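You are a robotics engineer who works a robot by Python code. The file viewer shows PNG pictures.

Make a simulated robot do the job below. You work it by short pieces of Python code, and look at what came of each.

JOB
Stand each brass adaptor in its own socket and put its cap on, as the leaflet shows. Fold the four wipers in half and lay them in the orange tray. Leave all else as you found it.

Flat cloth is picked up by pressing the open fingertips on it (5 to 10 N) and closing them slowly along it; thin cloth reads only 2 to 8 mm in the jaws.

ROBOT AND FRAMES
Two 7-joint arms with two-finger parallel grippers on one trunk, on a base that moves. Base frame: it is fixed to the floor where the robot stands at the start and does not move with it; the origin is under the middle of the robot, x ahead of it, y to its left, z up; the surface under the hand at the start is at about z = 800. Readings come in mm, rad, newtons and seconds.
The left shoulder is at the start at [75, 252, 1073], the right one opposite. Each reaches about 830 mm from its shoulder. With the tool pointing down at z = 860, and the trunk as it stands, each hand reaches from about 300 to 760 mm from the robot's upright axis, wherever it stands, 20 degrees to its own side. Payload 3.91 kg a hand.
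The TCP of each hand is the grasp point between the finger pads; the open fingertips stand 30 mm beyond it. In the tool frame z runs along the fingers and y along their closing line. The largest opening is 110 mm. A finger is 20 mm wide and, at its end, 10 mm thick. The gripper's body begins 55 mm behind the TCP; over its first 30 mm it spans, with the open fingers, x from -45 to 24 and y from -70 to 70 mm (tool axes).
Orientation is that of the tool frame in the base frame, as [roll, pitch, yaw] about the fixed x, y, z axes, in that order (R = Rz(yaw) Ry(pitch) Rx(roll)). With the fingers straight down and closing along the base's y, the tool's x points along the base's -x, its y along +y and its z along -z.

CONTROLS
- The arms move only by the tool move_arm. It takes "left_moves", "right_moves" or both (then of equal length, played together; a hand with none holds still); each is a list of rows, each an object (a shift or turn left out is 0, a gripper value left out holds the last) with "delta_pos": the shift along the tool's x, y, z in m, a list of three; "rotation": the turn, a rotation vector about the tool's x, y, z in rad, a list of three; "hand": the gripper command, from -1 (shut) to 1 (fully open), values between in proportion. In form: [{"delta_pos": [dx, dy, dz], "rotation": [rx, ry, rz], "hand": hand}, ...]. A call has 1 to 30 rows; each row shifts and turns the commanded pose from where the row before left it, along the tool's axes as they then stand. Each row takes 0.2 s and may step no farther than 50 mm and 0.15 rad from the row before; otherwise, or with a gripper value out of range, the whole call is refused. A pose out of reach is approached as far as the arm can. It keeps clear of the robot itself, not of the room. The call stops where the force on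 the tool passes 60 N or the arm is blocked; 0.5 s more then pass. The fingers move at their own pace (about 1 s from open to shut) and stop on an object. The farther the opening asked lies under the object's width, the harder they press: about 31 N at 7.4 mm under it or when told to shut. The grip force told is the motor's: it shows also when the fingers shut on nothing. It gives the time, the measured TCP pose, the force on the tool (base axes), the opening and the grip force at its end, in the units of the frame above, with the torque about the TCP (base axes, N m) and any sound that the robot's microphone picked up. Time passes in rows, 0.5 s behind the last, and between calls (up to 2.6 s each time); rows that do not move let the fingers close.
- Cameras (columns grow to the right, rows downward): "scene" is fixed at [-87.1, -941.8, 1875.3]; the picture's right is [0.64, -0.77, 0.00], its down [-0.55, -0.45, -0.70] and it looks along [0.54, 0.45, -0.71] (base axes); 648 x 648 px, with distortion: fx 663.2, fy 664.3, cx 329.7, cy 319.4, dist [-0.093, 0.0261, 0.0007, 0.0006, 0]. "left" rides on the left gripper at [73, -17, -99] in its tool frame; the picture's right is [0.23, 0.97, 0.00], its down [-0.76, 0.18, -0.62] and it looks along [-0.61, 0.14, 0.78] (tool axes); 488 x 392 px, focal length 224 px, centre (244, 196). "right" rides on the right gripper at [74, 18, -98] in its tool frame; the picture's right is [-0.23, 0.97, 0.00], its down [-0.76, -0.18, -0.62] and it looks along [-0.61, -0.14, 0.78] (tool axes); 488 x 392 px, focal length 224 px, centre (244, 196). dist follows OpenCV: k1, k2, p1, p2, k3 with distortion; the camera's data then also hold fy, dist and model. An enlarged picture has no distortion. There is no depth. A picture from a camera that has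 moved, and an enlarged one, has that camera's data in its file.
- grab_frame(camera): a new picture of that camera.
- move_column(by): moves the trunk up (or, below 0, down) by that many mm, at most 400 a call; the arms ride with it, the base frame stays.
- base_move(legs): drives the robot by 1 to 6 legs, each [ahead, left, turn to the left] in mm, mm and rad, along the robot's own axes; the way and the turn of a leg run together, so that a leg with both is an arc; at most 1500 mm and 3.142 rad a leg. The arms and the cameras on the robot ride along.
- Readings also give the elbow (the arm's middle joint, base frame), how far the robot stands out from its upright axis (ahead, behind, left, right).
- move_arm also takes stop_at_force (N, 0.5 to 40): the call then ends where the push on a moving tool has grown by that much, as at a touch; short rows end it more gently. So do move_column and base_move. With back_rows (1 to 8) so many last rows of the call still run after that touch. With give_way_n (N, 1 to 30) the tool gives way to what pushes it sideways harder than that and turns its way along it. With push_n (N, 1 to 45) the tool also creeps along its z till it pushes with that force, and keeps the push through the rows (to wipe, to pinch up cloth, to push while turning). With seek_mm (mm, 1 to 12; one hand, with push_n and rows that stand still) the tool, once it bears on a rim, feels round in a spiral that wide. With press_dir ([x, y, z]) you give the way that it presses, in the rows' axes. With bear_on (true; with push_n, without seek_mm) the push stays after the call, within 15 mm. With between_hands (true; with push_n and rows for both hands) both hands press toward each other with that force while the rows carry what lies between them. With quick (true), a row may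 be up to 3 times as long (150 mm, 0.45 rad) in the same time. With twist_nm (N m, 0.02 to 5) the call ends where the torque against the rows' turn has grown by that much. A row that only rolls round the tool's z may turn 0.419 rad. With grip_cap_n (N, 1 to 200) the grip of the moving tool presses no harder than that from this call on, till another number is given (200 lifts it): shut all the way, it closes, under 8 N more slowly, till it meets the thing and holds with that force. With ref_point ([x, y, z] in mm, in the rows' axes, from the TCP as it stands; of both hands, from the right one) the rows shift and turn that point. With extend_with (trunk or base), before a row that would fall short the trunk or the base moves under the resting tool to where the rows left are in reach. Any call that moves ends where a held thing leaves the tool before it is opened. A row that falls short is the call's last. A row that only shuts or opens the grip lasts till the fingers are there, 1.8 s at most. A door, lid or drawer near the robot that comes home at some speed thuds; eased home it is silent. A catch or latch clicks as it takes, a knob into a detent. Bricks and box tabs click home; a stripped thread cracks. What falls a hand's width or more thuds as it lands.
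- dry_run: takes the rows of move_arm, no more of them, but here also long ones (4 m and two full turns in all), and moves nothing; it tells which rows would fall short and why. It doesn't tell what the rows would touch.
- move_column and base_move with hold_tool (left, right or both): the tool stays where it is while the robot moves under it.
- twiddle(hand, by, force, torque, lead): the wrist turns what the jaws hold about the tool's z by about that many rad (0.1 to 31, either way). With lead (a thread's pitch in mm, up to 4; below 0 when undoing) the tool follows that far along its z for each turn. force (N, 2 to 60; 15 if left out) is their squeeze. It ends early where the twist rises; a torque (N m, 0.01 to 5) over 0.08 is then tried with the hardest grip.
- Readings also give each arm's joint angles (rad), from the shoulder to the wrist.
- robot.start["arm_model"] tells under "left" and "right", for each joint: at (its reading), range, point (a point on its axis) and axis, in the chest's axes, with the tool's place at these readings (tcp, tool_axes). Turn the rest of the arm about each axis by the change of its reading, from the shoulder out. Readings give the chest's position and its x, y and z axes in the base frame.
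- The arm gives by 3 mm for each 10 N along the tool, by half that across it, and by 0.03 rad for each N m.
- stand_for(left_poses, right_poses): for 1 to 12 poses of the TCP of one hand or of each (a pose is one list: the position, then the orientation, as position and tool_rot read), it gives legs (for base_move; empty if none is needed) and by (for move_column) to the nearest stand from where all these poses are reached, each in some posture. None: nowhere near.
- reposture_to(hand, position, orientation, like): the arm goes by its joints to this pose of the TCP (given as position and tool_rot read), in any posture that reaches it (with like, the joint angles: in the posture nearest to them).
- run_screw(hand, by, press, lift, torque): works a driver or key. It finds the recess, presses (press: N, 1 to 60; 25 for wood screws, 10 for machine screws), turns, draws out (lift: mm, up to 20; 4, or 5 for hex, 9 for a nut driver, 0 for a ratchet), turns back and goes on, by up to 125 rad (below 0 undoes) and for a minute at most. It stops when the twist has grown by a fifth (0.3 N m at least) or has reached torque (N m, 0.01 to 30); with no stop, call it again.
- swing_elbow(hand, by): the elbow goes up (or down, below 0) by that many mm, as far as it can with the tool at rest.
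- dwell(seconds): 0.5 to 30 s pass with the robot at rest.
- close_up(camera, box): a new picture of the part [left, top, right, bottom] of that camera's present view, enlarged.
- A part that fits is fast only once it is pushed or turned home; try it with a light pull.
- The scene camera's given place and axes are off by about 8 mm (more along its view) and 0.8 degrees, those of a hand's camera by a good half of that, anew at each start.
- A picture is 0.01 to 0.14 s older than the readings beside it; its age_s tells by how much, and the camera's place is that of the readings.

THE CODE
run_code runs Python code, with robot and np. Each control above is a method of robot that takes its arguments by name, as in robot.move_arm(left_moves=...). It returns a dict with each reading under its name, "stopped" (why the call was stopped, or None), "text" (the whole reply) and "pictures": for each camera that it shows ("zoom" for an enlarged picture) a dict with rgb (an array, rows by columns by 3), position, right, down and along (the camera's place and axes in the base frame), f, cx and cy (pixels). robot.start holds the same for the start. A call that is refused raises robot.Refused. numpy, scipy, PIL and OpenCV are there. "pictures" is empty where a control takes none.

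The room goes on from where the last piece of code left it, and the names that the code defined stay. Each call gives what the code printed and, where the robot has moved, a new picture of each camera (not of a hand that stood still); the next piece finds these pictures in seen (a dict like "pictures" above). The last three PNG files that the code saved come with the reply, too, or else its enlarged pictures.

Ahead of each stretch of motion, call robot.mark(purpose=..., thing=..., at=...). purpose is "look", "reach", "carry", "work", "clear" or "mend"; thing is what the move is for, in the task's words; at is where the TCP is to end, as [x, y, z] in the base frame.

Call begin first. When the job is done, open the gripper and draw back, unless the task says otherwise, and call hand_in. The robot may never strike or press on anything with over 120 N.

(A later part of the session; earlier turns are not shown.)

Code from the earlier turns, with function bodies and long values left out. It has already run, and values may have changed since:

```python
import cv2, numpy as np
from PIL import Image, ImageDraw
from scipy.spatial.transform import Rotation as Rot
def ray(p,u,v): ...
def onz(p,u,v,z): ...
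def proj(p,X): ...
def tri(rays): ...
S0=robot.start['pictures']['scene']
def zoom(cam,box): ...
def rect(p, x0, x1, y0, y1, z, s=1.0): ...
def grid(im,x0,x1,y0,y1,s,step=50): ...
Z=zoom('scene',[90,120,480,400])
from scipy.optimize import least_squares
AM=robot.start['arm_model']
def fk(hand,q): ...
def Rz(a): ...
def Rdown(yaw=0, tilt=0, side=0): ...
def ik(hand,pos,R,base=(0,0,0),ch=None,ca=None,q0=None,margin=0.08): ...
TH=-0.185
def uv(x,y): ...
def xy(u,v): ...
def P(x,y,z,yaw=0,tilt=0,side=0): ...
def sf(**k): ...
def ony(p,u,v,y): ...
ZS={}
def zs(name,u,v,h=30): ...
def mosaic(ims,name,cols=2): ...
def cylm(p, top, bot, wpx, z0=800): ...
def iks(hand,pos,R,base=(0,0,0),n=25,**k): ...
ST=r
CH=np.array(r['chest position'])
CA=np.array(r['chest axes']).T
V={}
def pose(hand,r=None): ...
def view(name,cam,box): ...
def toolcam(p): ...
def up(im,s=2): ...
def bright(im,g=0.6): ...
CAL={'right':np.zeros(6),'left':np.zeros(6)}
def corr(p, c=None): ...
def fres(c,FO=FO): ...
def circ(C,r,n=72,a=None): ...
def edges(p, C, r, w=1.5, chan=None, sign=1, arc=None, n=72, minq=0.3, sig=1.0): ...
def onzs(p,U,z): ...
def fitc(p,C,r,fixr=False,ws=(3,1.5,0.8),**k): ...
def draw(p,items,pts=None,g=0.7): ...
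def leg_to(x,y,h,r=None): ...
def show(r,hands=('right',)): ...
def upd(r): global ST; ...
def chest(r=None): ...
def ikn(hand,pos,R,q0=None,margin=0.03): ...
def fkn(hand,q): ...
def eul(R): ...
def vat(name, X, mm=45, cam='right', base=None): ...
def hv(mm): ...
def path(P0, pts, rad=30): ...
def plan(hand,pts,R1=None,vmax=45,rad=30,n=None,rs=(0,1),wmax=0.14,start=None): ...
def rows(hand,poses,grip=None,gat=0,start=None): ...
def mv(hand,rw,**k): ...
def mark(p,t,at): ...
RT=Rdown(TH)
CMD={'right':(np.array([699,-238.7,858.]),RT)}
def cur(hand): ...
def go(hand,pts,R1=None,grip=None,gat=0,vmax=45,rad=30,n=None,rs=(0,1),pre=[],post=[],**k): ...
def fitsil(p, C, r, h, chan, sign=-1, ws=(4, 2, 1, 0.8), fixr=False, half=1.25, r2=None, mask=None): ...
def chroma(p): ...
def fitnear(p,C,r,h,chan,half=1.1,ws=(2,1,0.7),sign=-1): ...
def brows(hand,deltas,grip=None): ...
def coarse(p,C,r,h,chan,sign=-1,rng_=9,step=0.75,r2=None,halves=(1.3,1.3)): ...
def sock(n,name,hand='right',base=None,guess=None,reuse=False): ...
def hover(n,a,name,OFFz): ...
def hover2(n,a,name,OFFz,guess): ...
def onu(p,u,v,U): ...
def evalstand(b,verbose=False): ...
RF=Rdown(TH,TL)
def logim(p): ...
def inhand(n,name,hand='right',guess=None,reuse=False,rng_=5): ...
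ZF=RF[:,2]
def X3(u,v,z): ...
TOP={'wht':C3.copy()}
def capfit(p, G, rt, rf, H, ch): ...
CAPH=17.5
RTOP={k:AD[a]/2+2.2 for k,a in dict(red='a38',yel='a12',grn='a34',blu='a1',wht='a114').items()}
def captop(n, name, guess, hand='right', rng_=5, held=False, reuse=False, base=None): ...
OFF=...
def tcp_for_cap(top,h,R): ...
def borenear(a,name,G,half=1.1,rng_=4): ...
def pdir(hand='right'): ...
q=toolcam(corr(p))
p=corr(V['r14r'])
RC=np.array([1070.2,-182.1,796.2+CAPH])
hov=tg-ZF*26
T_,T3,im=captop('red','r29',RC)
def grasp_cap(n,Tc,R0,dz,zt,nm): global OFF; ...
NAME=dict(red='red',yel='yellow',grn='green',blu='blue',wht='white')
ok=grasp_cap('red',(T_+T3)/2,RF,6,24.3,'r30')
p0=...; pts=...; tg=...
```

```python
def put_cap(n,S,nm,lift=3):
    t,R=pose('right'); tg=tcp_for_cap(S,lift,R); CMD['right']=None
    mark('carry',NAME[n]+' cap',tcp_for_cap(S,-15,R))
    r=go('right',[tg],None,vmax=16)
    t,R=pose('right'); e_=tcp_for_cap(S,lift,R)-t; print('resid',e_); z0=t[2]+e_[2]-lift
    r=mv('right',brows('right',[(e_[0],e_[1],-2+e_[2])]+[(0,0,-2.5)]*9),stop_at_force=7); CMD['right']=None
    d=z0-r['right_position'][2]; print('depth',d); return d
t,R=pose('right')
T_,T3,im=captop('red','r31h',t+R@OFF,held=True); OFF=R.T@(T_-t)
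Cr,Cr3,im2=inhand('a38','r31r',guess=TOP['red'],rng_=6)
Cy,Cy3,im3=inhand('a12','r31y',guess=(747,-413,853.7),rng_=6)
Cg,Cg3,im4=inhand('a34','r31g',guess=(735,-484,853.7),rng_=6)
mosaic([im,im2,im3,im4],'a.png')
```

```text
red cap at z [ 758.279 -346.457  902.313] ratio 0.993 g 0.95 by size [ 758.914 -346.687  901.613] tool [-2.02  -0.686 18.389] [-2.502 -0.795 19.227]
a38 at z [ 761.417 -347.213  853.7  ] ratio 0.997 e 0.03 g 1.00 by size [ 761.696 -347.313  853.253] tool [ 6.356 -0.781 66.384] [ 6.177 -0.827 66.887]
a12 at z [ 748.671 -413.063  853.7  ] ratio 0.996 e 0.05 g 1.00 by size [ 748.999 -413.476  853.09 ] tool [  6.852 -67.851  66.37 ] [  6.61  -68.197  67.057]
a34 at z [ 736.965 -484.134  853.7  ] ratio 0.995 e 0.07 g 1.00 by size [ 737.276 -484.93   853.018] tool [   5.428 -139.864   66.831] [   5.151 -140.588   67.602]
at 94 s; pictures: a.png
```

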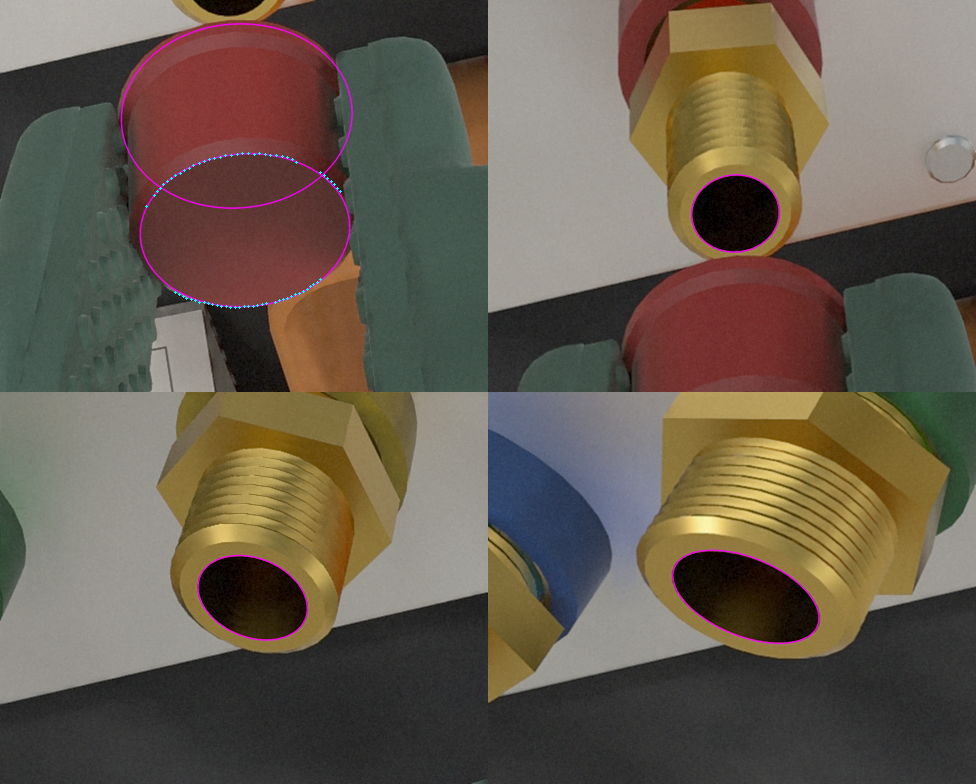

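```python
OFF=np.array([-2.15,-0.7,18.6])
S=np.array([761.7,-347.3,853.2]); TOP['red']=S
d=put_cap('red',S,'r32')
z=zoom('scene',[350,295,394,339]); Image.fromarray(z['rgb']).save('b.png')
```

```text
t=95.2 stopped=None
 right p=[755.6, -344.9, 891.0] rot=[-3.138, 0.239, 2.958] F=[0.0, 0.1, 0.2] T=[-0.02, 0.03, 0.01] open=22.0 grip=28.4 q=[ 1.98  2.27 -1.96  2.3   1.17 -1.11  0.6 ]
 right joints allow a turn about the tool's z of: [2.618, -3.84]
resid [-0.142 -0.461  0.26 ]
t=97.7 stopped=stopped in row 10 (right hand): the force on the tool changed by as much as was asked; the commanded pose now lies on the row's line, as far along as the tool got
 right p=[755.4, -345.1, 873.1] rot=[-3.138, 0.244, 2.96] F=[0.1, 0.0, 0.5] T=[-0.02, 0.01, 0.01] open=22.0 grip=28.3 q=[ 2.    2.26 -2.03  2.28  1.12 -1.06  0.61]
 right joints allow a turn about the tool's z of: [2.618, -6.283] | stopped in row 10 (right hand): the force on the tool changed by as much as was asked; the commanded pose now lies on the row's line, as far along as the tool got
depth 15.159766559571835
at 98 s; pictures: scene, right, b.png
```

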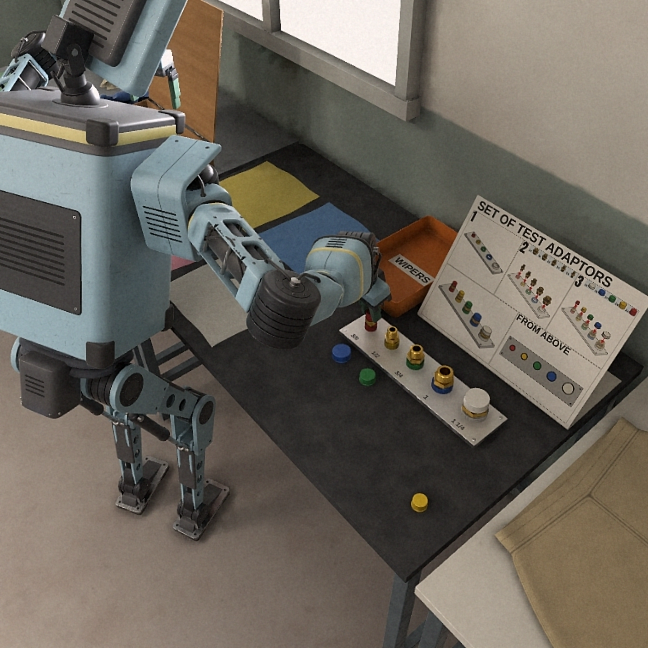

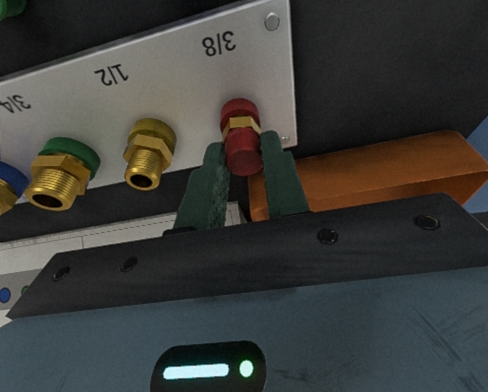

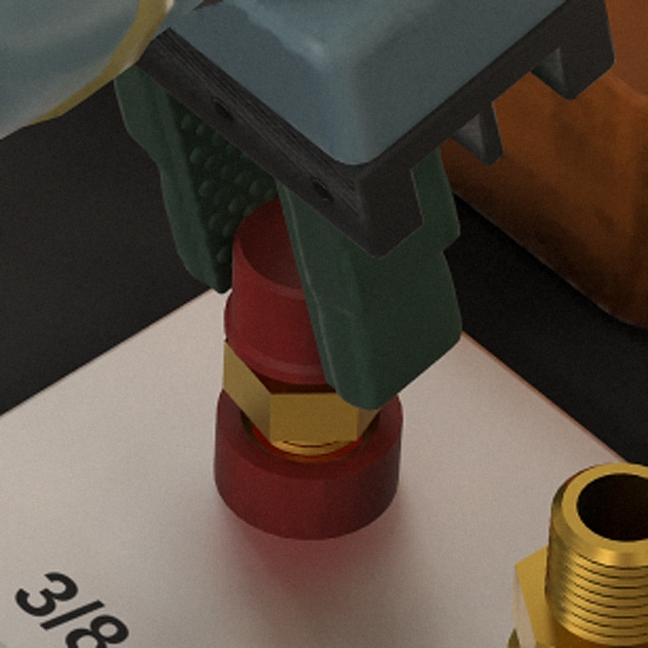

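```python
mark('clear','red cap',ST['right_position'])
r=mv('right',[{'hand':hv(48)}]); CMD['right']=None
a=view('lf110L','left',[105,120,185,184]); b=view('lf110R','left',[295,158,375,222])
ims=[]
for p,sg in((a,-1),(b,1)):
    q=toolcam(p); im=bright(p['rgb']).copy()
    pts=proj(q,[[10,sg*55,30],[-10,sg*55,30]])
    for u,v in pts: cv2.circle(im,(int(u),int(v)),3,(255,0,0),1)
    print(pts); ims.append(im)
mosaic([up(i,1.4) for i in ims],'a.png')
```

```text
t=98.2 stopped=None
 right p=[755.6, -345.4, 873.2] rot=[3.138, 0.237, 2.958] F=[0.0, 0.1, 0.0] T=[-0.02, 0.02, 0.0] open=48.1 grip=0.1 q=[ 2.    2.25 -2.02  2.27  1.13 -1.06  0.61]
 left_mean force: [0.02, -0.15, 0.27] | right_mean force: [0.07, -0.01, 0.14] | right joints allow a turn about the tool's z of: [2.618, -6.283]
[[326.685  73.031]
 [327.108 247.553]]
[[197.686  62.596]
 [120.886 203.676]]
at 98 s; pictures: scene, right, a.png
```

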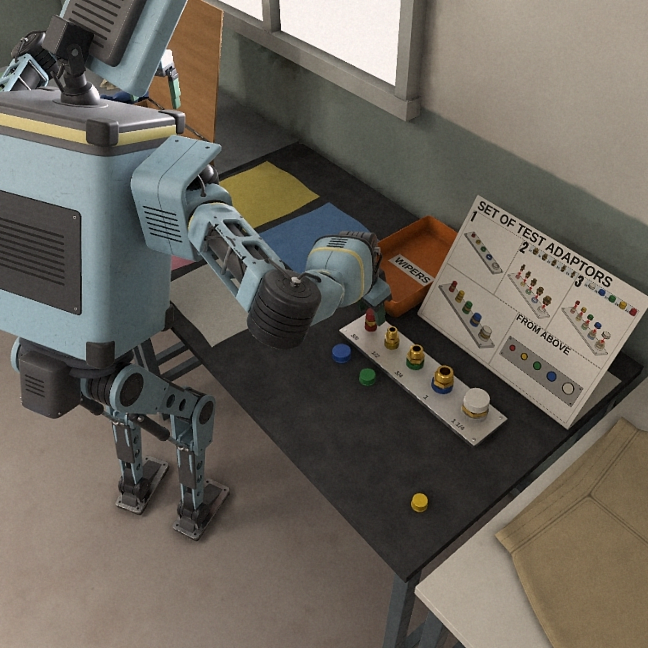

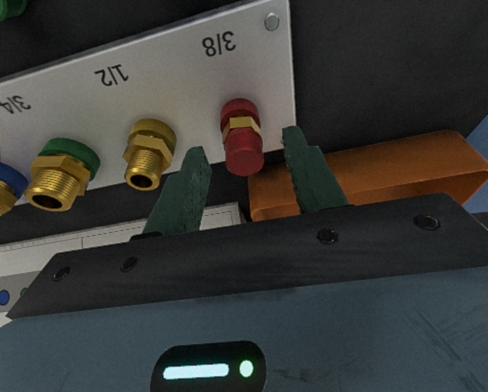

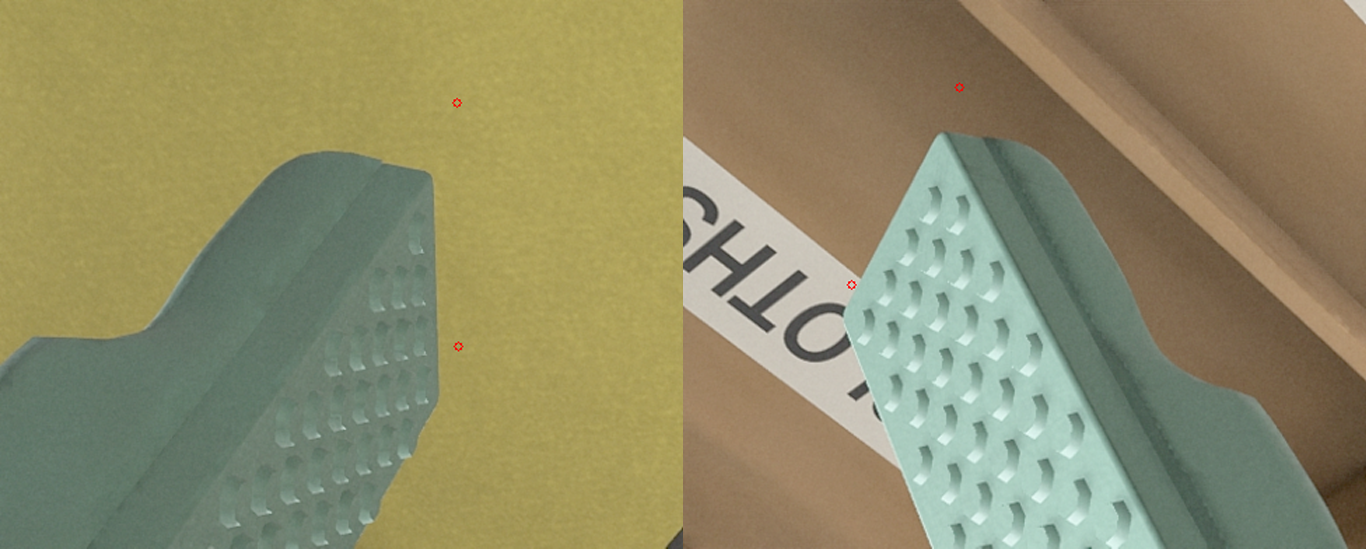

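```python
FL=[('lf110L',[10,-55,30],(432/1.4,173/1.4)),('lf110L',[-10,-55,30],(439/1.4,402/1.4)),('lf110R',[10,55,30],((943-683)/1.4,131/1.4)),('lf110R',[-10,55,30],((843-683)/1.4,318/1.4))]
s=least_squares(lambda c:np.r_[fres(c,FL)/3,c[:3]/6,c[3:]/0.006],np.zeros(6)); print(s.x,fres(s.x,FL)); CAL['left']=s.x.copy()
# scene camera correction from points measured by the right hand
SP=[('near',(700.76,-248.9,845),(699.1,-239.1,842.2)),('near',(759.44,-275.2,845),(757.8,-264.8,842.2)),('near',(760.3,-197.9,845),(758.5,-187.1,842.2)),
('sock1',(763.55,-358.3,822),(760.2,-347.5,820)),('sock1',(738.16,-494.86,822),(735.1,-484.3,820)),('sock2',(723.74,-572.4,822),(721,-562.3,820)),
('far1',(1120.1,-38.4,818),(1121.8,-22.9,814.8))]
obs=[(k,proj(ZS[k],a)[0],np.array(b)) for k,a,b in SP]+[('far1',np.array([210,154.]),np.array([1141.4,78.4,843])),('far2',np.array([269,204.]),np.array([1087,-128.7,842.1])),('far2',np.array([394,417.]),np.array([1070.2,-182.2,813.7]))]
def scorr(p,c=None):
    c=CS if c is None else c
    q=dict(p); dR=Rot.from_rotvec(c[3:]).as_matrix(); q['position']=np.array(p['position'])+c[:3]
    for k in('right','down','along'): q[k]=dR@np.array(p[k])
    return q
def sres(c): return np.concatenate([(proj(scorr(ZS[k],c),X)[0]-u)/ZS[k]['f']*1500 for k,u,X in obs])
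s=least_squares(lambda c:np.r_[sres(c)/1.0,c[:3]/10,c[3:]/0.014],np.zeros(6)); CS=s.x; print(CS,sres(CS))
def rectuv(p,u0,u1,v0,v1,z,s=1.0):
    H=int((u1-u0)*s);W=int((v1-v0)*s)
    U_,V_=np.meshgrid(u1-(np.arange(H)+.5)/s,v1-(np.arange(W)+.5)/s,indexing='ij'); X,Y=xy(U_.ravel(),V_.ravel())
    P_=np.stack([X,Y,np.full(X.size,z)],1); m=proj(p,P_).astype(np.float32); m[(P_-p['position'])@p['along']<5]=-10
    return cv2.remap(p['rgb'],m[:,0].reshape(H,W),m[:,1].reshape(H,W),cv2.INTER_CUBIC)
box=(470,1200,-280,560)
ims=[np.array(grid(rectuv(p,*box,797.5,0.8),*box,0.8,50)) for p in (scorr(Z),corr(V['l1b']),corr(V['l2']),corr(V['r2']))]
mosaic(ims,'a.png')
```

```text
[ 3.577  0.805  2.791 -0.005 -0.002  0.01 ] [ 1.308 -4.782  0.237  2.675  0.627 -1.449 -2.471  4.248]
[ -3.21    2.105 -10.233   0.006  -0.004   0.003] [ 0.8    0.22   0.451  0.097  0.185  0.219 -0.935  0.226 -0.662 -0.107 -0.029 -0.185 -0.13  -0.438 -0.651 -0.188 -0.062  0.234  1.028 -0.065]
at 98 s; pictures: a.png
```

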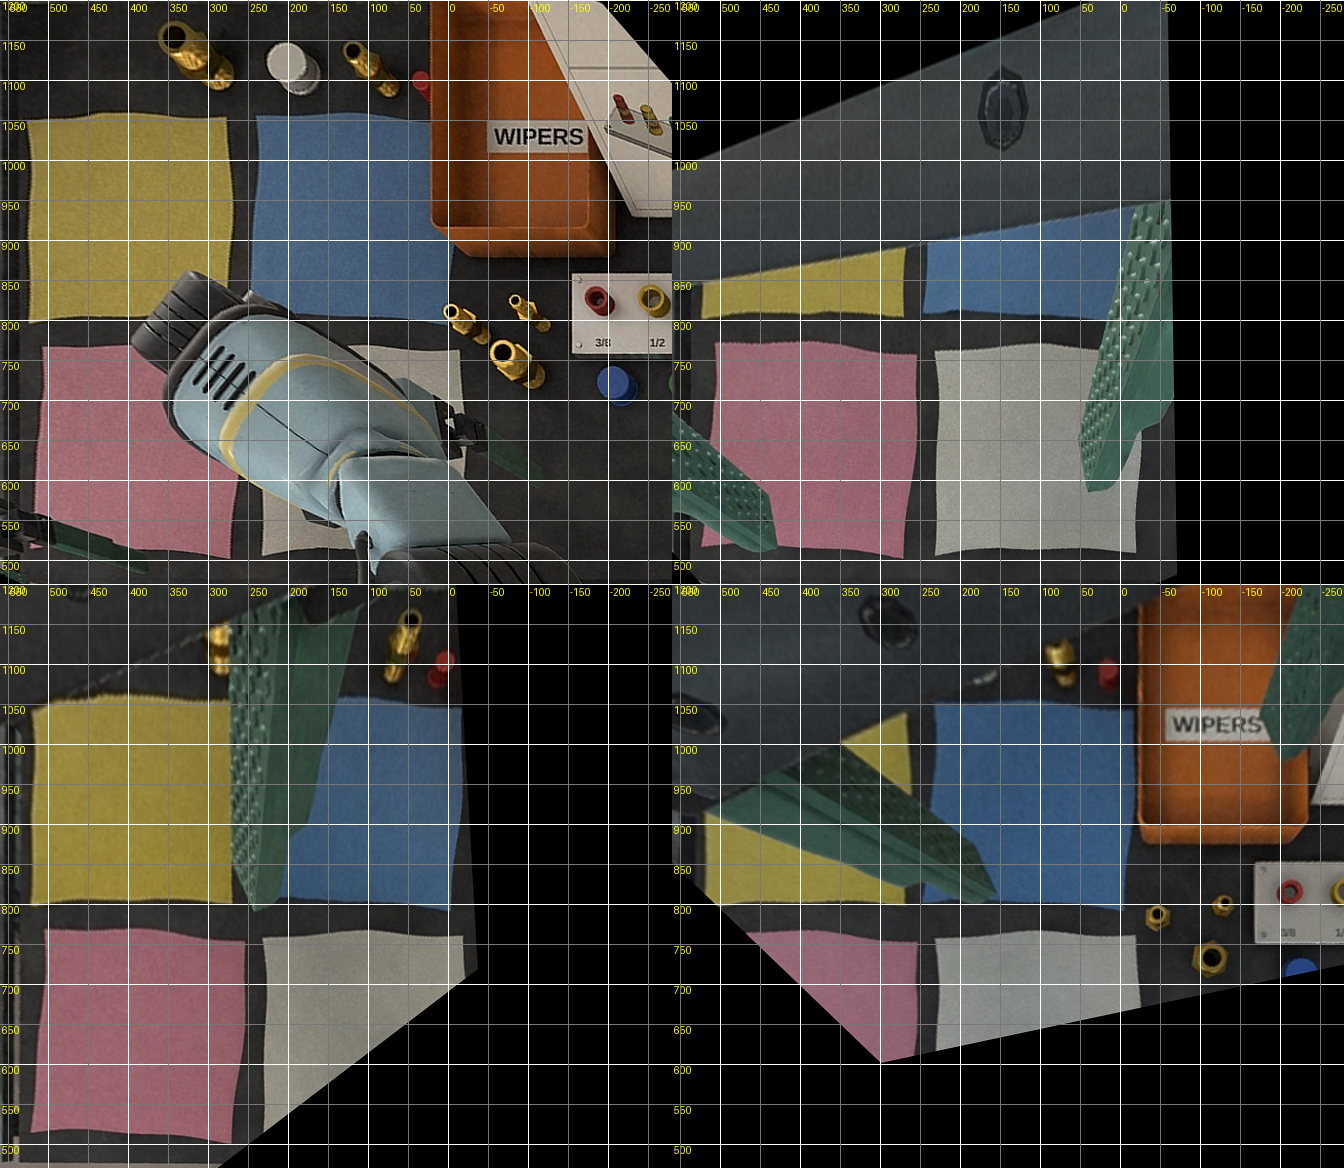

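```python
QN={'right':np.array([2.0,1.0,-1.9,1.6,1.5,-1.25,1.0]),'left':np.array([2.0,0.6,-1.5,1.6,1.8,-1.5,1.4])}
def tippose(u,v,z,tilt=0,side=0,yaw=0):
    R=Rdown(TH+yaw,tilt,side); return X3(u,v,z)-30*R[:,2],R
def marg(hand,q,e):
    lo,hi=np.array(AM[hand]['range']).T
    return min(np.min(np.minimum(q-lo,hi-q)[[0,1,2,4,5,6]]),hi[3]-q[3],(q[3]-0.45)/3)-e/100
def ev(b,poses,verbose=False,ch=None,ca=None):
    worst=9;wn=None
    for n,(hand,(p,R)) in poses.items():
        q,e,el=ik(hand,p,R,base=b,ch=CH if ch is None else ch,ca=CA if ca is None else ca,q0=QN[hand],margin=0.02); m=marg(hand,q,e)
        if verbose: print('  ',n,q.round(2),round(e,1),round(m,2),'elbow',uv(*el[:2]).round(),round(el[2]))
        if m<worst: worst,wn=m,n
    return round(float(worst),3),wn
def B(u,v,h): return tuple(xy(u,v))+(TH+h,)
tray={}
for k,(v_,z_,sd) in dict(a=(-185,930,-0.3),b=(-95,805,-0.5)).items():
    tray['R'+k]=('right',tippose(932,v_,z_,0.2,sd)); tray['L'+k]=('left',tippose(1112,v_,z_,0.2,sd))
res=[]
for u_ in (380,400,420):
  for v_ in (-120,-60,0):
    for h in (-0.1,-0.22,-0.35):
        res.append((ev(B(u_,v_,h),tray),u_,v_,h))
for x in sorted(res,reverse=True)[:8]: print(x)
ev(B(400,-60,-0.22),tray,True)
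```

```text
((0.02, 'Rb'), 420, 0, -0.35)
((0.02, 'Rb'), 420, -60, -0.22)
((-0.017, 'Rb'), 420, -120, -0.1)
((-0.035, 'Rb'), 400, 0, -0.35)
((-0.039, 'Rb'), 400, -60, -0.22)
((-0.094, 'Rb'), 400, -120, -0.1)
((-0.14, 'La'), 420, -60, -0.1)
((-0.141, 'La'), 420, 0, -0.22)
   Ra [ 2.09  0.03 -1.86  1.38  1.44 -1.5   1.17] 0.0 0.31 elbow [ 725. -370.] 1209
   La [ 1.9  -0.04 -1.58  0.46  1.65 -1.17  0.67] 0.0 0.0 elbow [820.  60.] 1155
   Rb [ 1.55 -0.38 -1.57  0.78  0.75 -1.71  1.03] 5.9 -0.04 elbow [ 696. -229.] 1057
   Lb [ 1.63  0.3  -1.47  0.75  1.69 -0.9   0.47] 0.0 0.1 elbow [824. 175.] 1072
at 98 s; pictures: none, as the robot has not moved
```

```python
zs_=zoom('scene',[0,230,260,490]); p=scorr(zs_); c,A=chest()
im=bright(p['rgb'],0.8).copy()
for y in (-180,):
    for x in range(-150,151,50):
        pts=proj(p,[c+A@np.array([x,y,z]) for z in (-450,0)]); cv2.line(im,tuple(pts[0].astype(int)),tuple(pts[1].astype(int)),(255,255,0) if x==0 else (255,0,0),1)
    for z in range(-450,1,50):
        pts=proj(p,[c+A@np.array([x,y,z]) for x in (-150,150)]); cv2.line(im,tuple(pts[0].astype(int)),tuple(pts[1].astype(int)),(255,255,0) if z%200==0 else (255,0,0),1)
Image.fromarray(up(im,1.5)).save('a.png')
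p=scorr(S0); a=onz(p,418,316,797); b=onz(p,569,429,797); print('leaflet foot',uv(*a[:2]),uv(*b[:2]))
def onv(p,u,v,Vv):
    o,d=ray(p,u,v); n=np.array([-np.sin(TH),np.cos(TH),0]); return o+d*(Vv-o@n)/(d@n)
t_=onv(p,478,195,uv(*a[:2])[1]); print('leaflet top left',uv(*t_[:2]),t_[2])
for tl,sd in ((0.2,-0.4),(0.35,-0.4),(0.35,-0.25)):
    tray={}
    for k,(v_,z_) in dict(a=(-185,925),b=(-95,805)).items():
        tray['R'+k]=('right',tippose(932,v_,z_,tl,sd)); tray['L'+k]=('left',tippose(1112,v_,z_,tl,sd))
    res=[]
    for u_ in (390,410):
      for v_ in (-90,-50,-10):
        for h in (-0.15,-0.25,-0.35):
            res.append((ev(B(u_,v_,h),tray),u_,v_,h))
    print(tl,sd,sorted(res,reverse=True)[:4])
```

```text
leaflet foot [ 926.479 -237.441] [ 932.144 -654.342]
leaflet top left [1072.482 -237.441] 1064.7303981260914
0.2 -0.4 [((0.053, 'Rb'), 410, -90, -0.15), ((0.036, 'Rb'), 410, -50, -0.25), ((0.02, 'Rb'), 410, -10, -0.35), ((0.013, 'La'), 390, -50, -0.25)]
0.35 -0.4 [((0.118, 'La'), 410, -10, -0.25), ((0.097, 'La'), 410, -50, -0.15), ((0.092, 'Rb'), 410, -90, -0.15), ((0.083, 'Rb'), 410, -50, -0.25)]
0.35 -0.25 [((0.157, 'La'), 410, -10, -0.35), ((0.145, 'La'), 410, -50, -0.25), ((0.126, 'La'), 410, -90, -0.15), ((0.103, 'La'), 390, -10, -0.35)]
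at 98 s; pictures: a.png
```

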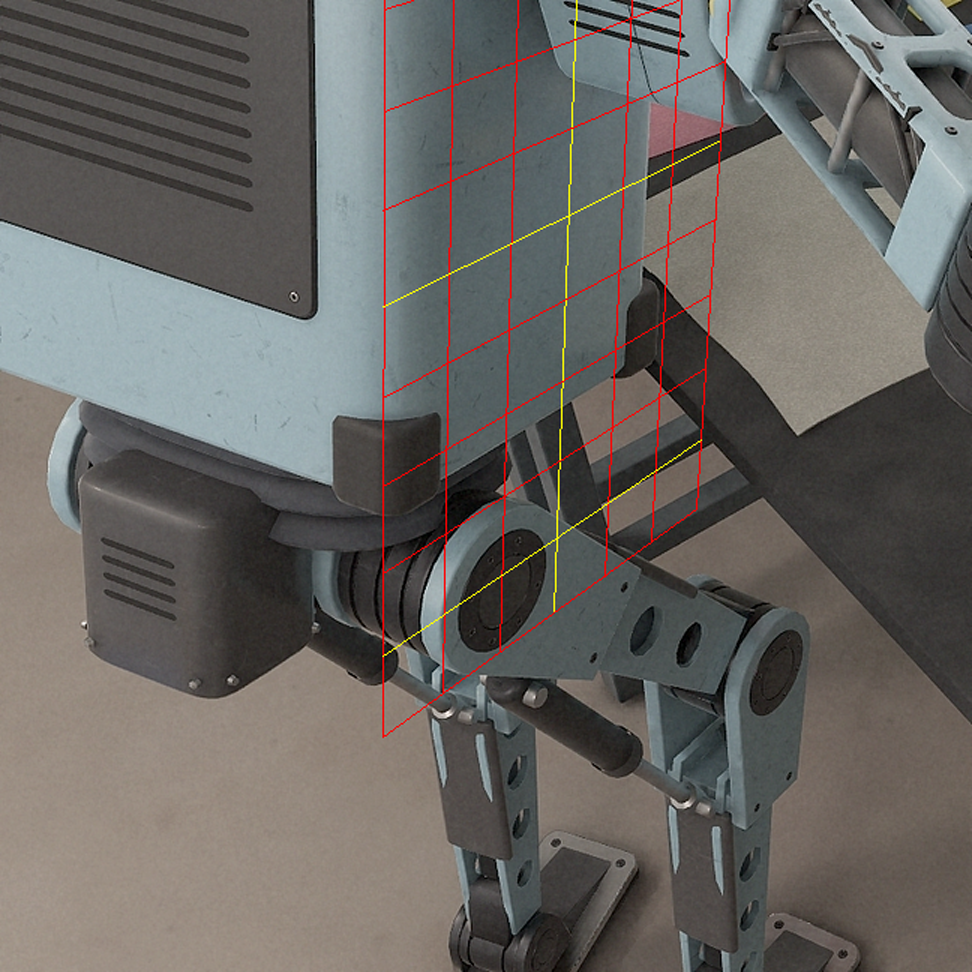

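```python
caps={'yc':('right',(np.array([470,-679,830.]),RT)),'gc':('right',(np.array([642,-429,830.]),RT)),'bc':('right',(np.array([659,-346,830.]),RT)),
'ya':('right',(np.array([748,-413,915.]),RT)),'ba':('right',(np.array([721,-562,915.]),RT)),'ba2':('right',(np.array([721,-562,873.]),RT))}
wp={'R':('right',tippose(547,106,798)),'L':('left',tippose(727,106,798)),'Rh':('right',tippose(547,106,960,0.2,-0.2)),'Lh':('left',tippose(727,106,960,0.2,-0.2))}
res=[];res2=[]
for u_ in (180,220,260):
  for v_ in (-40,20,80):
    for h in (-0.2,0,0.2,0.4):
        b=B(u_,v_,h); a=ev(b,caps); c=ev(b,wp); res.append((min(a[0],c[0]),a,c,u_,v_,h))
for x in sorted(res,reverse=True)[:8]: print(x)
```

```text
(0.324, (0.355, 'ba2'), (0.324, 'Rh'), 260, 20, 0.2)
(0.287, (0.307, 'ba2'), (0.287, 'Rh'), 260, 80, 0.2)
(0.274, (0.311, 'bc'), (0.274, 'L'), 260, -40, 0.4)
(0.262, (0.29, 'ba2'), (0.262, 'L'), 220, 20, 0.2)
(0.243, (0.307, 'yc'), (0.243, 'L'), 260, 20, 0.4)
(0.236, (0.236, 'ba2'), (0.325, 'Rh'), 260, 80, 0)
(0.228, (0.326, 'ba2'), (0.228, 'Rh'), 220, -40, 0.2)
(0.215, (0.238, 'ba2'), (0.215, 'L'), 220, 80, 0.2)
at 98 s; pictures: none, as the robot has not moved
```

```python
B3=B(255,25,0.12); dh=B3[2]-ST['robot x, y, heading'][2]; print(B3,dh)
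YC=scorr(ZS['ycap']); YC=onz(YC,324,298,796.5+CAPH); print(YC)
mark('reach','yellow cap',YC+[0,0,45])
p0=cur('right')[0]
r=go('right',[p0+[-3,0,45],p0+[20,-15,70]],Rz(-dh*0.5)@Rdown(TH,0.05),grip=48,vmax=25,rad=25,rs=(0.35,1))
if r['stopped'] is None:
    r=upd(robot.base_move(legs=[leg_to(*B3)])); show(r); print(r['robot x, y, heading']); CMD['right']=None
    hov=YC+[0,0,48]
    r=go('right',[hov+[0,0,35],hov],RT,vmax=35,rad=35)
    T_,T3,im=captop('yel','r33',YC,rng_=7); Image.fromarray(im).save('a.png')
```

```text
(np.float64(255.24740724891006), np.float64(-22.332959783894722), -0.065) -0.365
[ 471.538 -678.014  814.   ]
t=99.8 stopped=None
 right p=[776.1, -360.7, 943.1] rot=[3.141, 0.049, 3.138] F=[0.1, -0.1, 0.1] T=[0.0, 0.03, -0.01] open=48.1 grip=0.1 q=[ 1.92  2.14 -1.7   2.15  1.48 -1.38  0.32]
 right joints allow a turn about the tool's z of: [2.618, -3.316]
t=102.2 stopped=None
 right p=[437.1, -615.2, 942.9] rot=[-3.14, 0.051, 2.787] F=[0.2, -0.1, 0.1] T=[0.03, 0.03, 0.0] open=48.1 grip=0.0 q=[ 1.92  2.14 -1.7   2.15  1.48 -1.37  0.32]
[254.2, -25.4, -0.051]
t=103.9 stopped=None
 right p=[470.7, -678.1, 861.8] rot=[3.138, -0.002, 2.959] F=[0.1, -0.1, 0.2] T=[0.02, 0.02, 0.0] open=48.1 grip=0.1 q=[ 1.9   1.9  -1.92  1.78  1.51 -1.17  0.02]
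 right joints allow a turn about the tool's z of: [2.967, -2.967]
yel cap at z [ 471.829 -677.309  814.   ] ratio 1.006 g 1.00 by size [ 471.464 -677.162  814.857] tool [-1.062  0.812 47.801] [-0.675  0.893 46.945]
at 104 s; pictures: scene, right, left, a.png
```

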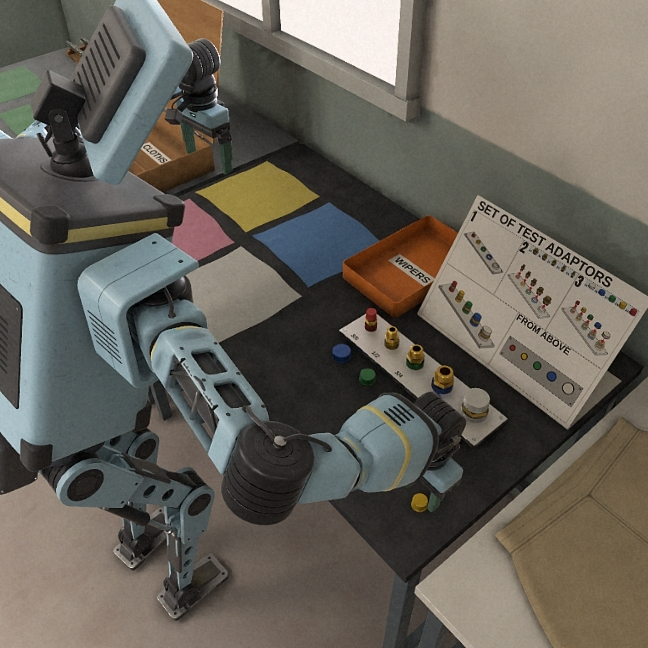

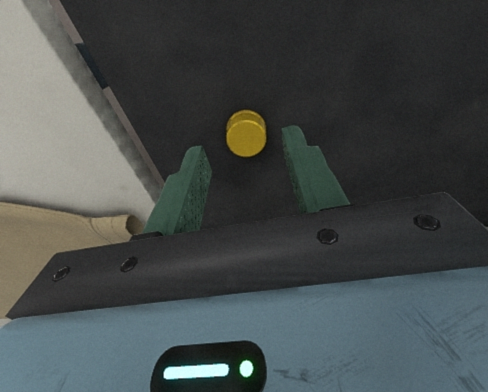

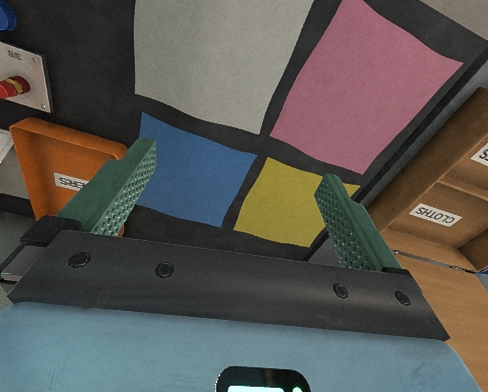

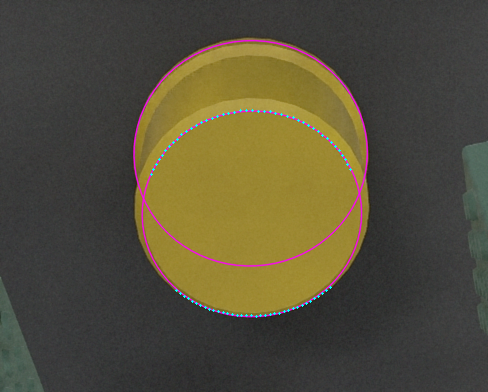

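```python
V['l33']=dict(seen['left'],cam='left',T=pose('left'))
ok=grasp_cap('yel',(T_+T3)/2,RT,6,23,'r34'); print(ok)
def over_adaptor(n,guess,nm,h=40,via=None):
    global OFF
    tg=tcp_for_cap(guess,h,RT); p0=cur('right')[0]
    pts=[np.r_[p0[:2]+(tg[:2]-p0[:2])*0.05,tg[2]-8],tg] if via is None else via+[tg]
    mark('carry',NAME[n]+' cap',tg)
    r=go('right',pts,RT,vmax=44,rad=50)
    t,R=pose('right')
    T_,T3,im=captop(n,nm+'h',t+R@OFF,held=True); OFF=R.T@(T_-t)
    return im
if ok:
    im=over_adaptor('yel',(748,-413,853.7),'r35')
    Cy,Cy3,im3=inhand('a12','r35y',guess=(747,-413,853.7),rng_=6)
    Cg,Cg3,im4=inhand('a34','r35g',guess=(735,-484,853.7),rng_=6)
    mosaic([im,im3,im4],'a.png',3)
```

```text
t=105.2 stopped=None
 right p=[472.0, -677.4, 831.0] rot=[3.14, 0.0, 2.957] F=[0.2, -0.1, 0.2] T=[0.02, 0.04, 0.0] open=48.1 grip=0.0 q=[ 1.87  1.85 -2.    1.74  1.51 -1.06  0.03]
 right joints allow a turn about the tool's z of: [2.967, -2.967]
yel cap at z [ 471.706 -677.451  814.428] ratio 0.995 g 0.99 by size [ 472.029 -677.589  813.818] tool [ 0.28  -0.131 16.571] [-0.064 -0.208 17.182]
[-0.064 -0.218 23.182]
t=105.9 stopped=None
 right p=[472.0, -677.5, 830.9] rot=[3.14, 0.0, 2.957] F=[0.2, -0.2, 0.2] T=[0.04, 0.03, -0.01] open=26.8 grip=30.9 q=[ 1.87  1.85 -2.    1.74  1.51 -1.06  0.03]
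 left_mean force: [-0.14, -0.49, 0.36] | right_mean force: [0.19, -0.11, 0.29] | right joints allow a turn about the tool's z of: [2.967, -2.967]
yel cap at z [ 471.895 -677.985  814.428] ratio 0.999 g 0.99 by size [ 471.978 -678.021  814.272] tool [ 0.014 -0.522 16.471] [-0.074 -0.543 16.627]
[-0.03  -0.532 16.549]
True
t=108.7 stopped=None
 right p=[749.1, -412.6, 926.4] rot=[-3.136, 0.005, 2.955] F=[0.0, 0.0, -0.2] T=[0.0, 0.01, 0.0] open=26.8 grip=30.1 q=[ 1.93  1.02 -1.71  1.67  1.53 -1.41  0.8 ]
 right joints allow a turn about the tool's z of: [2.094, -3.665]
yel cap at z [ 749.205 -413.153  909.855] ratio 1.004 g 1.00 by size [ 748.983 -413.054  910.268] tool [-0.123 -0.431 16.549] [ 0.112 -0.378 16.134]
a12 at z [ 747.504 -413.694  853.7  ] ratio 1.009 e 0.02 g 0.98 by size [ 747.001 -413.46   855.136] tool [ 1.729 -0.964 72.699] [ 2.259 -0.836 71.259]
a34 at z [ 735.789 -485.238  853.7  ] ratio 1.004 e 0.05 g 1.00 by size [ 735.618 -484.883  854.308] tool [ -0.031 -73.439  73.113] [  0.199 -73.125  72.502]
at 109 s; pictures: scene, right, a.png
```

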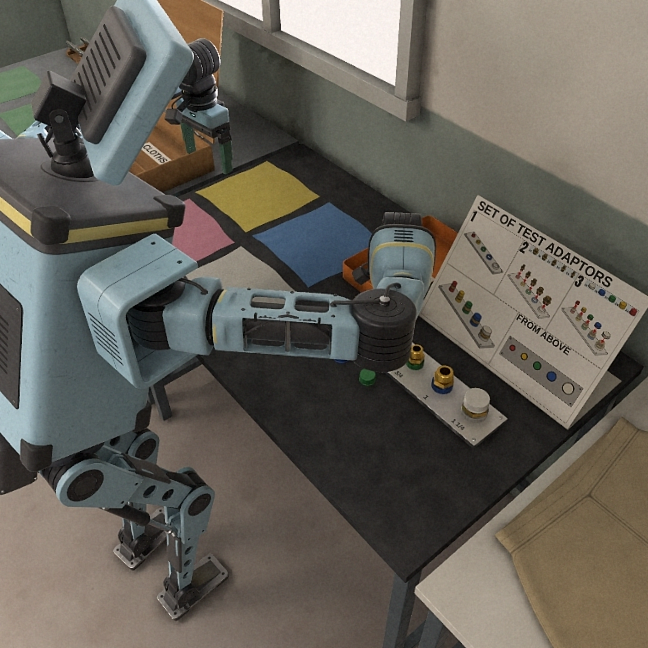

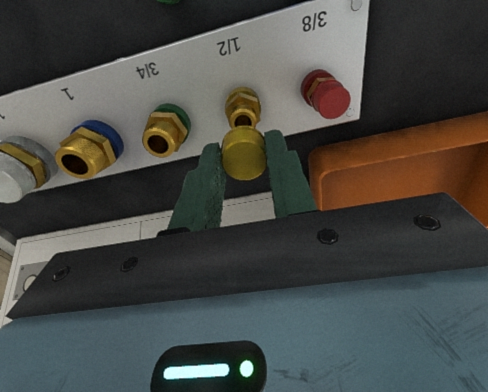

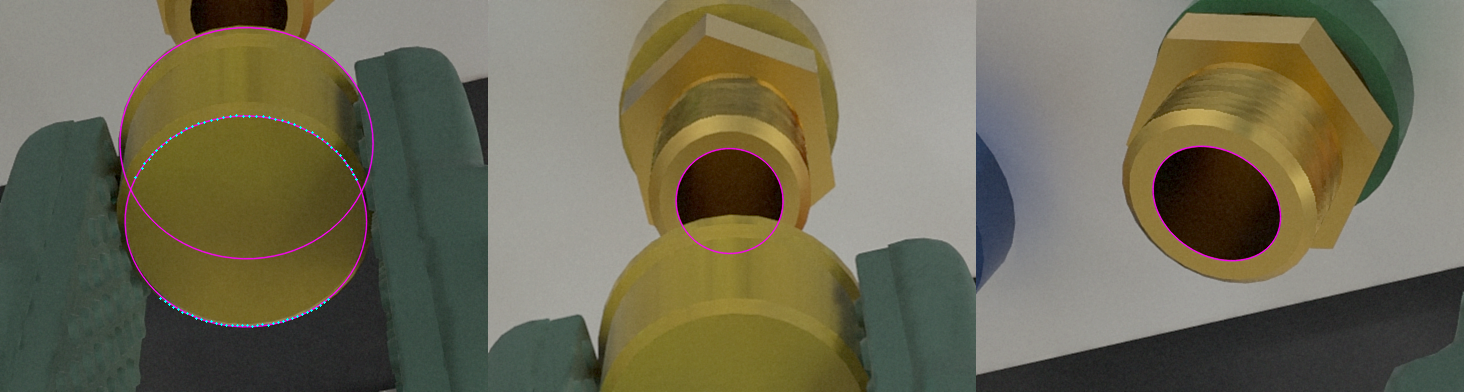

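```python
S=np.array([747.2,-413.55,854.5]); TOP['yel']=S; TOP['grn']=np.array([735.6,-484.9,854.3])
d=put_cap('yel',S,'r36')
if d>13.8:
    mark('clear','yellow cap',ST['right_position'])
    r=mv('right',[{'hand':hv(50)}]); CMD['right']=None
    GC=onz(scorr(ZS['caps']),470,1070-648,814); print(GC)
    hov=GC+[0,0,48]; p0=cur('right')[0]
    mark('reach','green cap',hov)
    r=go('right',[p0+[0,0,36],np.r_[hov[:2],p0[2]+36],hov],RT,grip=52,vmax=32,rad=30)
    T_,T3,im=captop('grn','r37',GC,rng_=6); Image.fromarray(im).save('a.png')
```

```text
t=110.0 stopped=None
 right p=[747.0, -413.1, 892.2] rot=[-3.136, 0.005, 2.956] F=[0.1, -0.2, 0.3] T=[0.02, 0.01, 0.0] open=26.8 grip=30.1 q=[ 1.89  1.   -1.76  1.65  1.5  -1.33  0.8 ]
 right joints allow a turn about the tool's z of: [2.094, -3.665]
resid [ 0.094  0.103 -0.655]
t=112.5 stopped=stopped in row 10 (right hand): the force on the tool changed by as much as was asked; the commanded pose now lies on the row's line, as far along as the tool got
 right p=[747.0, -413.6, 874.0] rot=[-3.138, 0.005, 2.956] F=[0.2, -0.1, 0.4] T=[0.02, 0.0, -0.01] open=26.8 grip=30.3 q=[ 1.85  0.99 -1.76  1.64  1.48 -1.3   0.79]
 right joints allow a turn about the tool's z of: [2.094, -3.665] | stopped in row 10 (right hand): the force on the tool changed by as much as was asked; the commanded pose now lies on the row's line, as far along as the tool got
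depth 14.545400690753013
t=113.3 stopped=None
 right p=[746.9, -413.6, 874.0] rot=[-3.136, 0.005, 2.956] F=[0.1, -0.2, 0.1] T=[0.03, 0.02, 0.0] open=49.8 grip=0.0 q=[ 1.85  0.99 -1.76  1.64  1.48 -1.3   0.8 ]
 left_mean force: [0.09, 0.0, 0.36] | right_mean force: [0.08, -0.12, 0.34] | right joints allow a turn about the tool's z of: [2.094, -3.665]
[ 643.302 -428.603  814.   ]
t=115.3 stopped=None
 right p=[643.4, -428.0, 861.9] rot=[3.138, -0.002, 2.956] F=[0.1, -0.1, 0.2] T=[0.02, 0.02, 0.0] open=52.8 grip=0.0 q=[ 1.8   1.26 -1.8   2.    1.37 -1.25  0.9 ]
 right joints allow a turn about the tool's z of: [2.094, -3.84]
grn cap at z [ 643.813 -428.287  814.   ] ratio 1.003 g 0.93 by size [ 643.641 -428.214  814.412] tool [-0.555 -0.377 47.898] [-0.371 -0.336 47.486]
at 115 s; pictures: scene, right, a.png
```

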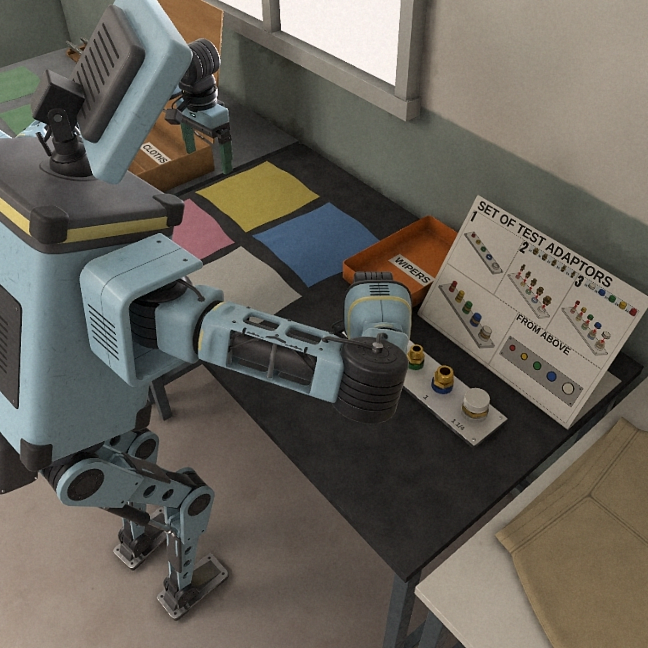

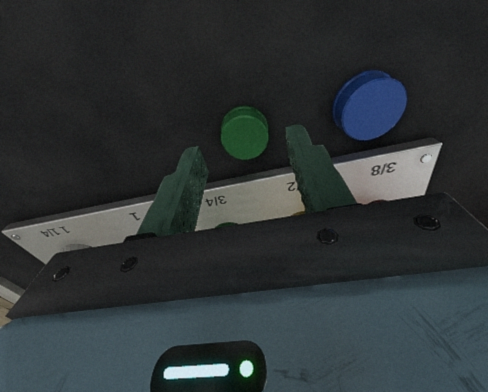

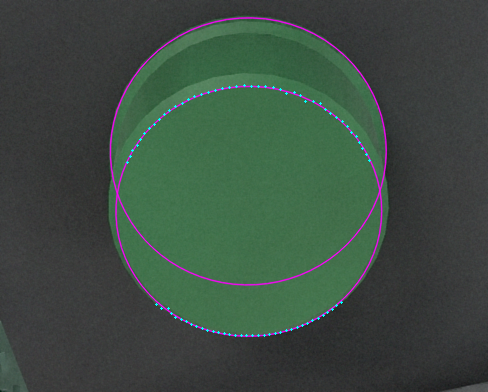

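```python
BC=onz(scorr(ZS['caps']),190,815-648,814); Tg=(T_+T3)/2
Tb,Tb3,imb=captop('blu','r37b',BC,rng_=5); BC=(Tb+Tb3)/2
ok=grasp_cap('grn',Tg,RT,6,23,'r38'); print(ok)
if ok:
    im=over_adaptor('grn',TOP['grn'],'r39',h=42)
    Cy,Cy3,im3=inhand('a34','r39g',guess=TOP['grn'],rng_=5)
    Cg,Cg3,im4=inhand('a1','r39b',guess=(721,-562,854),rng_=6)
    mosaic([im,im3,im4],'a.png',3)
```

```text
blu cap at z [ 659.449 -344.963  814.   ] ratio 0.995 g 0.90 by size [ 659.815 -344.688  813.305] tool [-0.547 84.4   48.203] [-0.857 84.736 48.898]
t=116.5 stopped=None
 right p=[643.7, -427.8, 830.8] rot=[3.138, -0.002, 2.956] F=[0.2, -0.2, 0.1] T=[0.03, 0.04, 0.0] open=52.8 grip=0.0 q=[ 1.74  1.23 -1.81  1.95  1.33 -1.18  0.91]
 right joints allow a turn about the tool's z of: [2.094, -3.84]
grn cap at z [ 643.611 -428.19   814.206] ratio 0.995 g 0.96 by size [ 643.909 -428.318  813.644] tool [-0.018 -0.459 16.592] [-0.335 -0.532 17.153]
[-0.347 -0.554 23.153]
t=117.3 stopped=None
 right p=[643.7, -427.8, 830.8] rot=[3.138, -0.002, 2.956] F=[0.1, -0.1, 0.1] T=[0.01, 0.02, 0.0] open=31.5 grip=27.6 q=[ 1.74  1.23 -1.81  1.95  1.33 -1.18  0.91]
 left_mean force: [0.31, -0.25, 0.2] | right_mean force: [0.12, -0.07, 0.15] | right joints allow a turn about the tool's z of: [2.094, -3.84]
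grn cap at z [ 643.798 -428.075  814.206] ratio 0.999 g 0.99 by size [ 643.872 -428.107  814.066] tool [-0.18  -0.312 16.592] [-0.259 -0.33  16.732]
[-0.22  -0.321 16.662]
True
t=119.0 stopped=None
 right p=[735.1, -484.5, 930.7] rot=[3.14, -0.004, 2.955] F=[0.0, 0.2, 0.1] T=[-0.02, 0.0, 0.0] open=31.5 grip=27.2 q=[ 1.93  1.14 -1.7   1.61  1.56 -1.41  0.61]
 right joints allow a turn about the tool's z of: [2.269, -3.491]
grn cap at z [ 735.215 -484.829  914.036] ratio 0.999 g 1.00 by size [ 735.287 -484.859  913.902] tool [-0.241 -0.328 16.662] [-0.318 -0.345 16.797]
a34 at z [ 734.545 -484.427  854.3  ] ratio 1.005 e 0.06 g 1.00 by size [ 734.247 -484.299  855.164] tool [ 0.253 -0.153 76.401] [ 0.573 -0.081 75.539]
a1 at z [ 721.41  -563.457  854.   ] ratio 1.005 e 0.05 g 1.00 by size [ 721.18  -562.943  854.855] tool [ -1.502 -80.248  76.567] [ -1.177 -79.784  75.714]
at 119 s; pictures: scene, right, a.png
```

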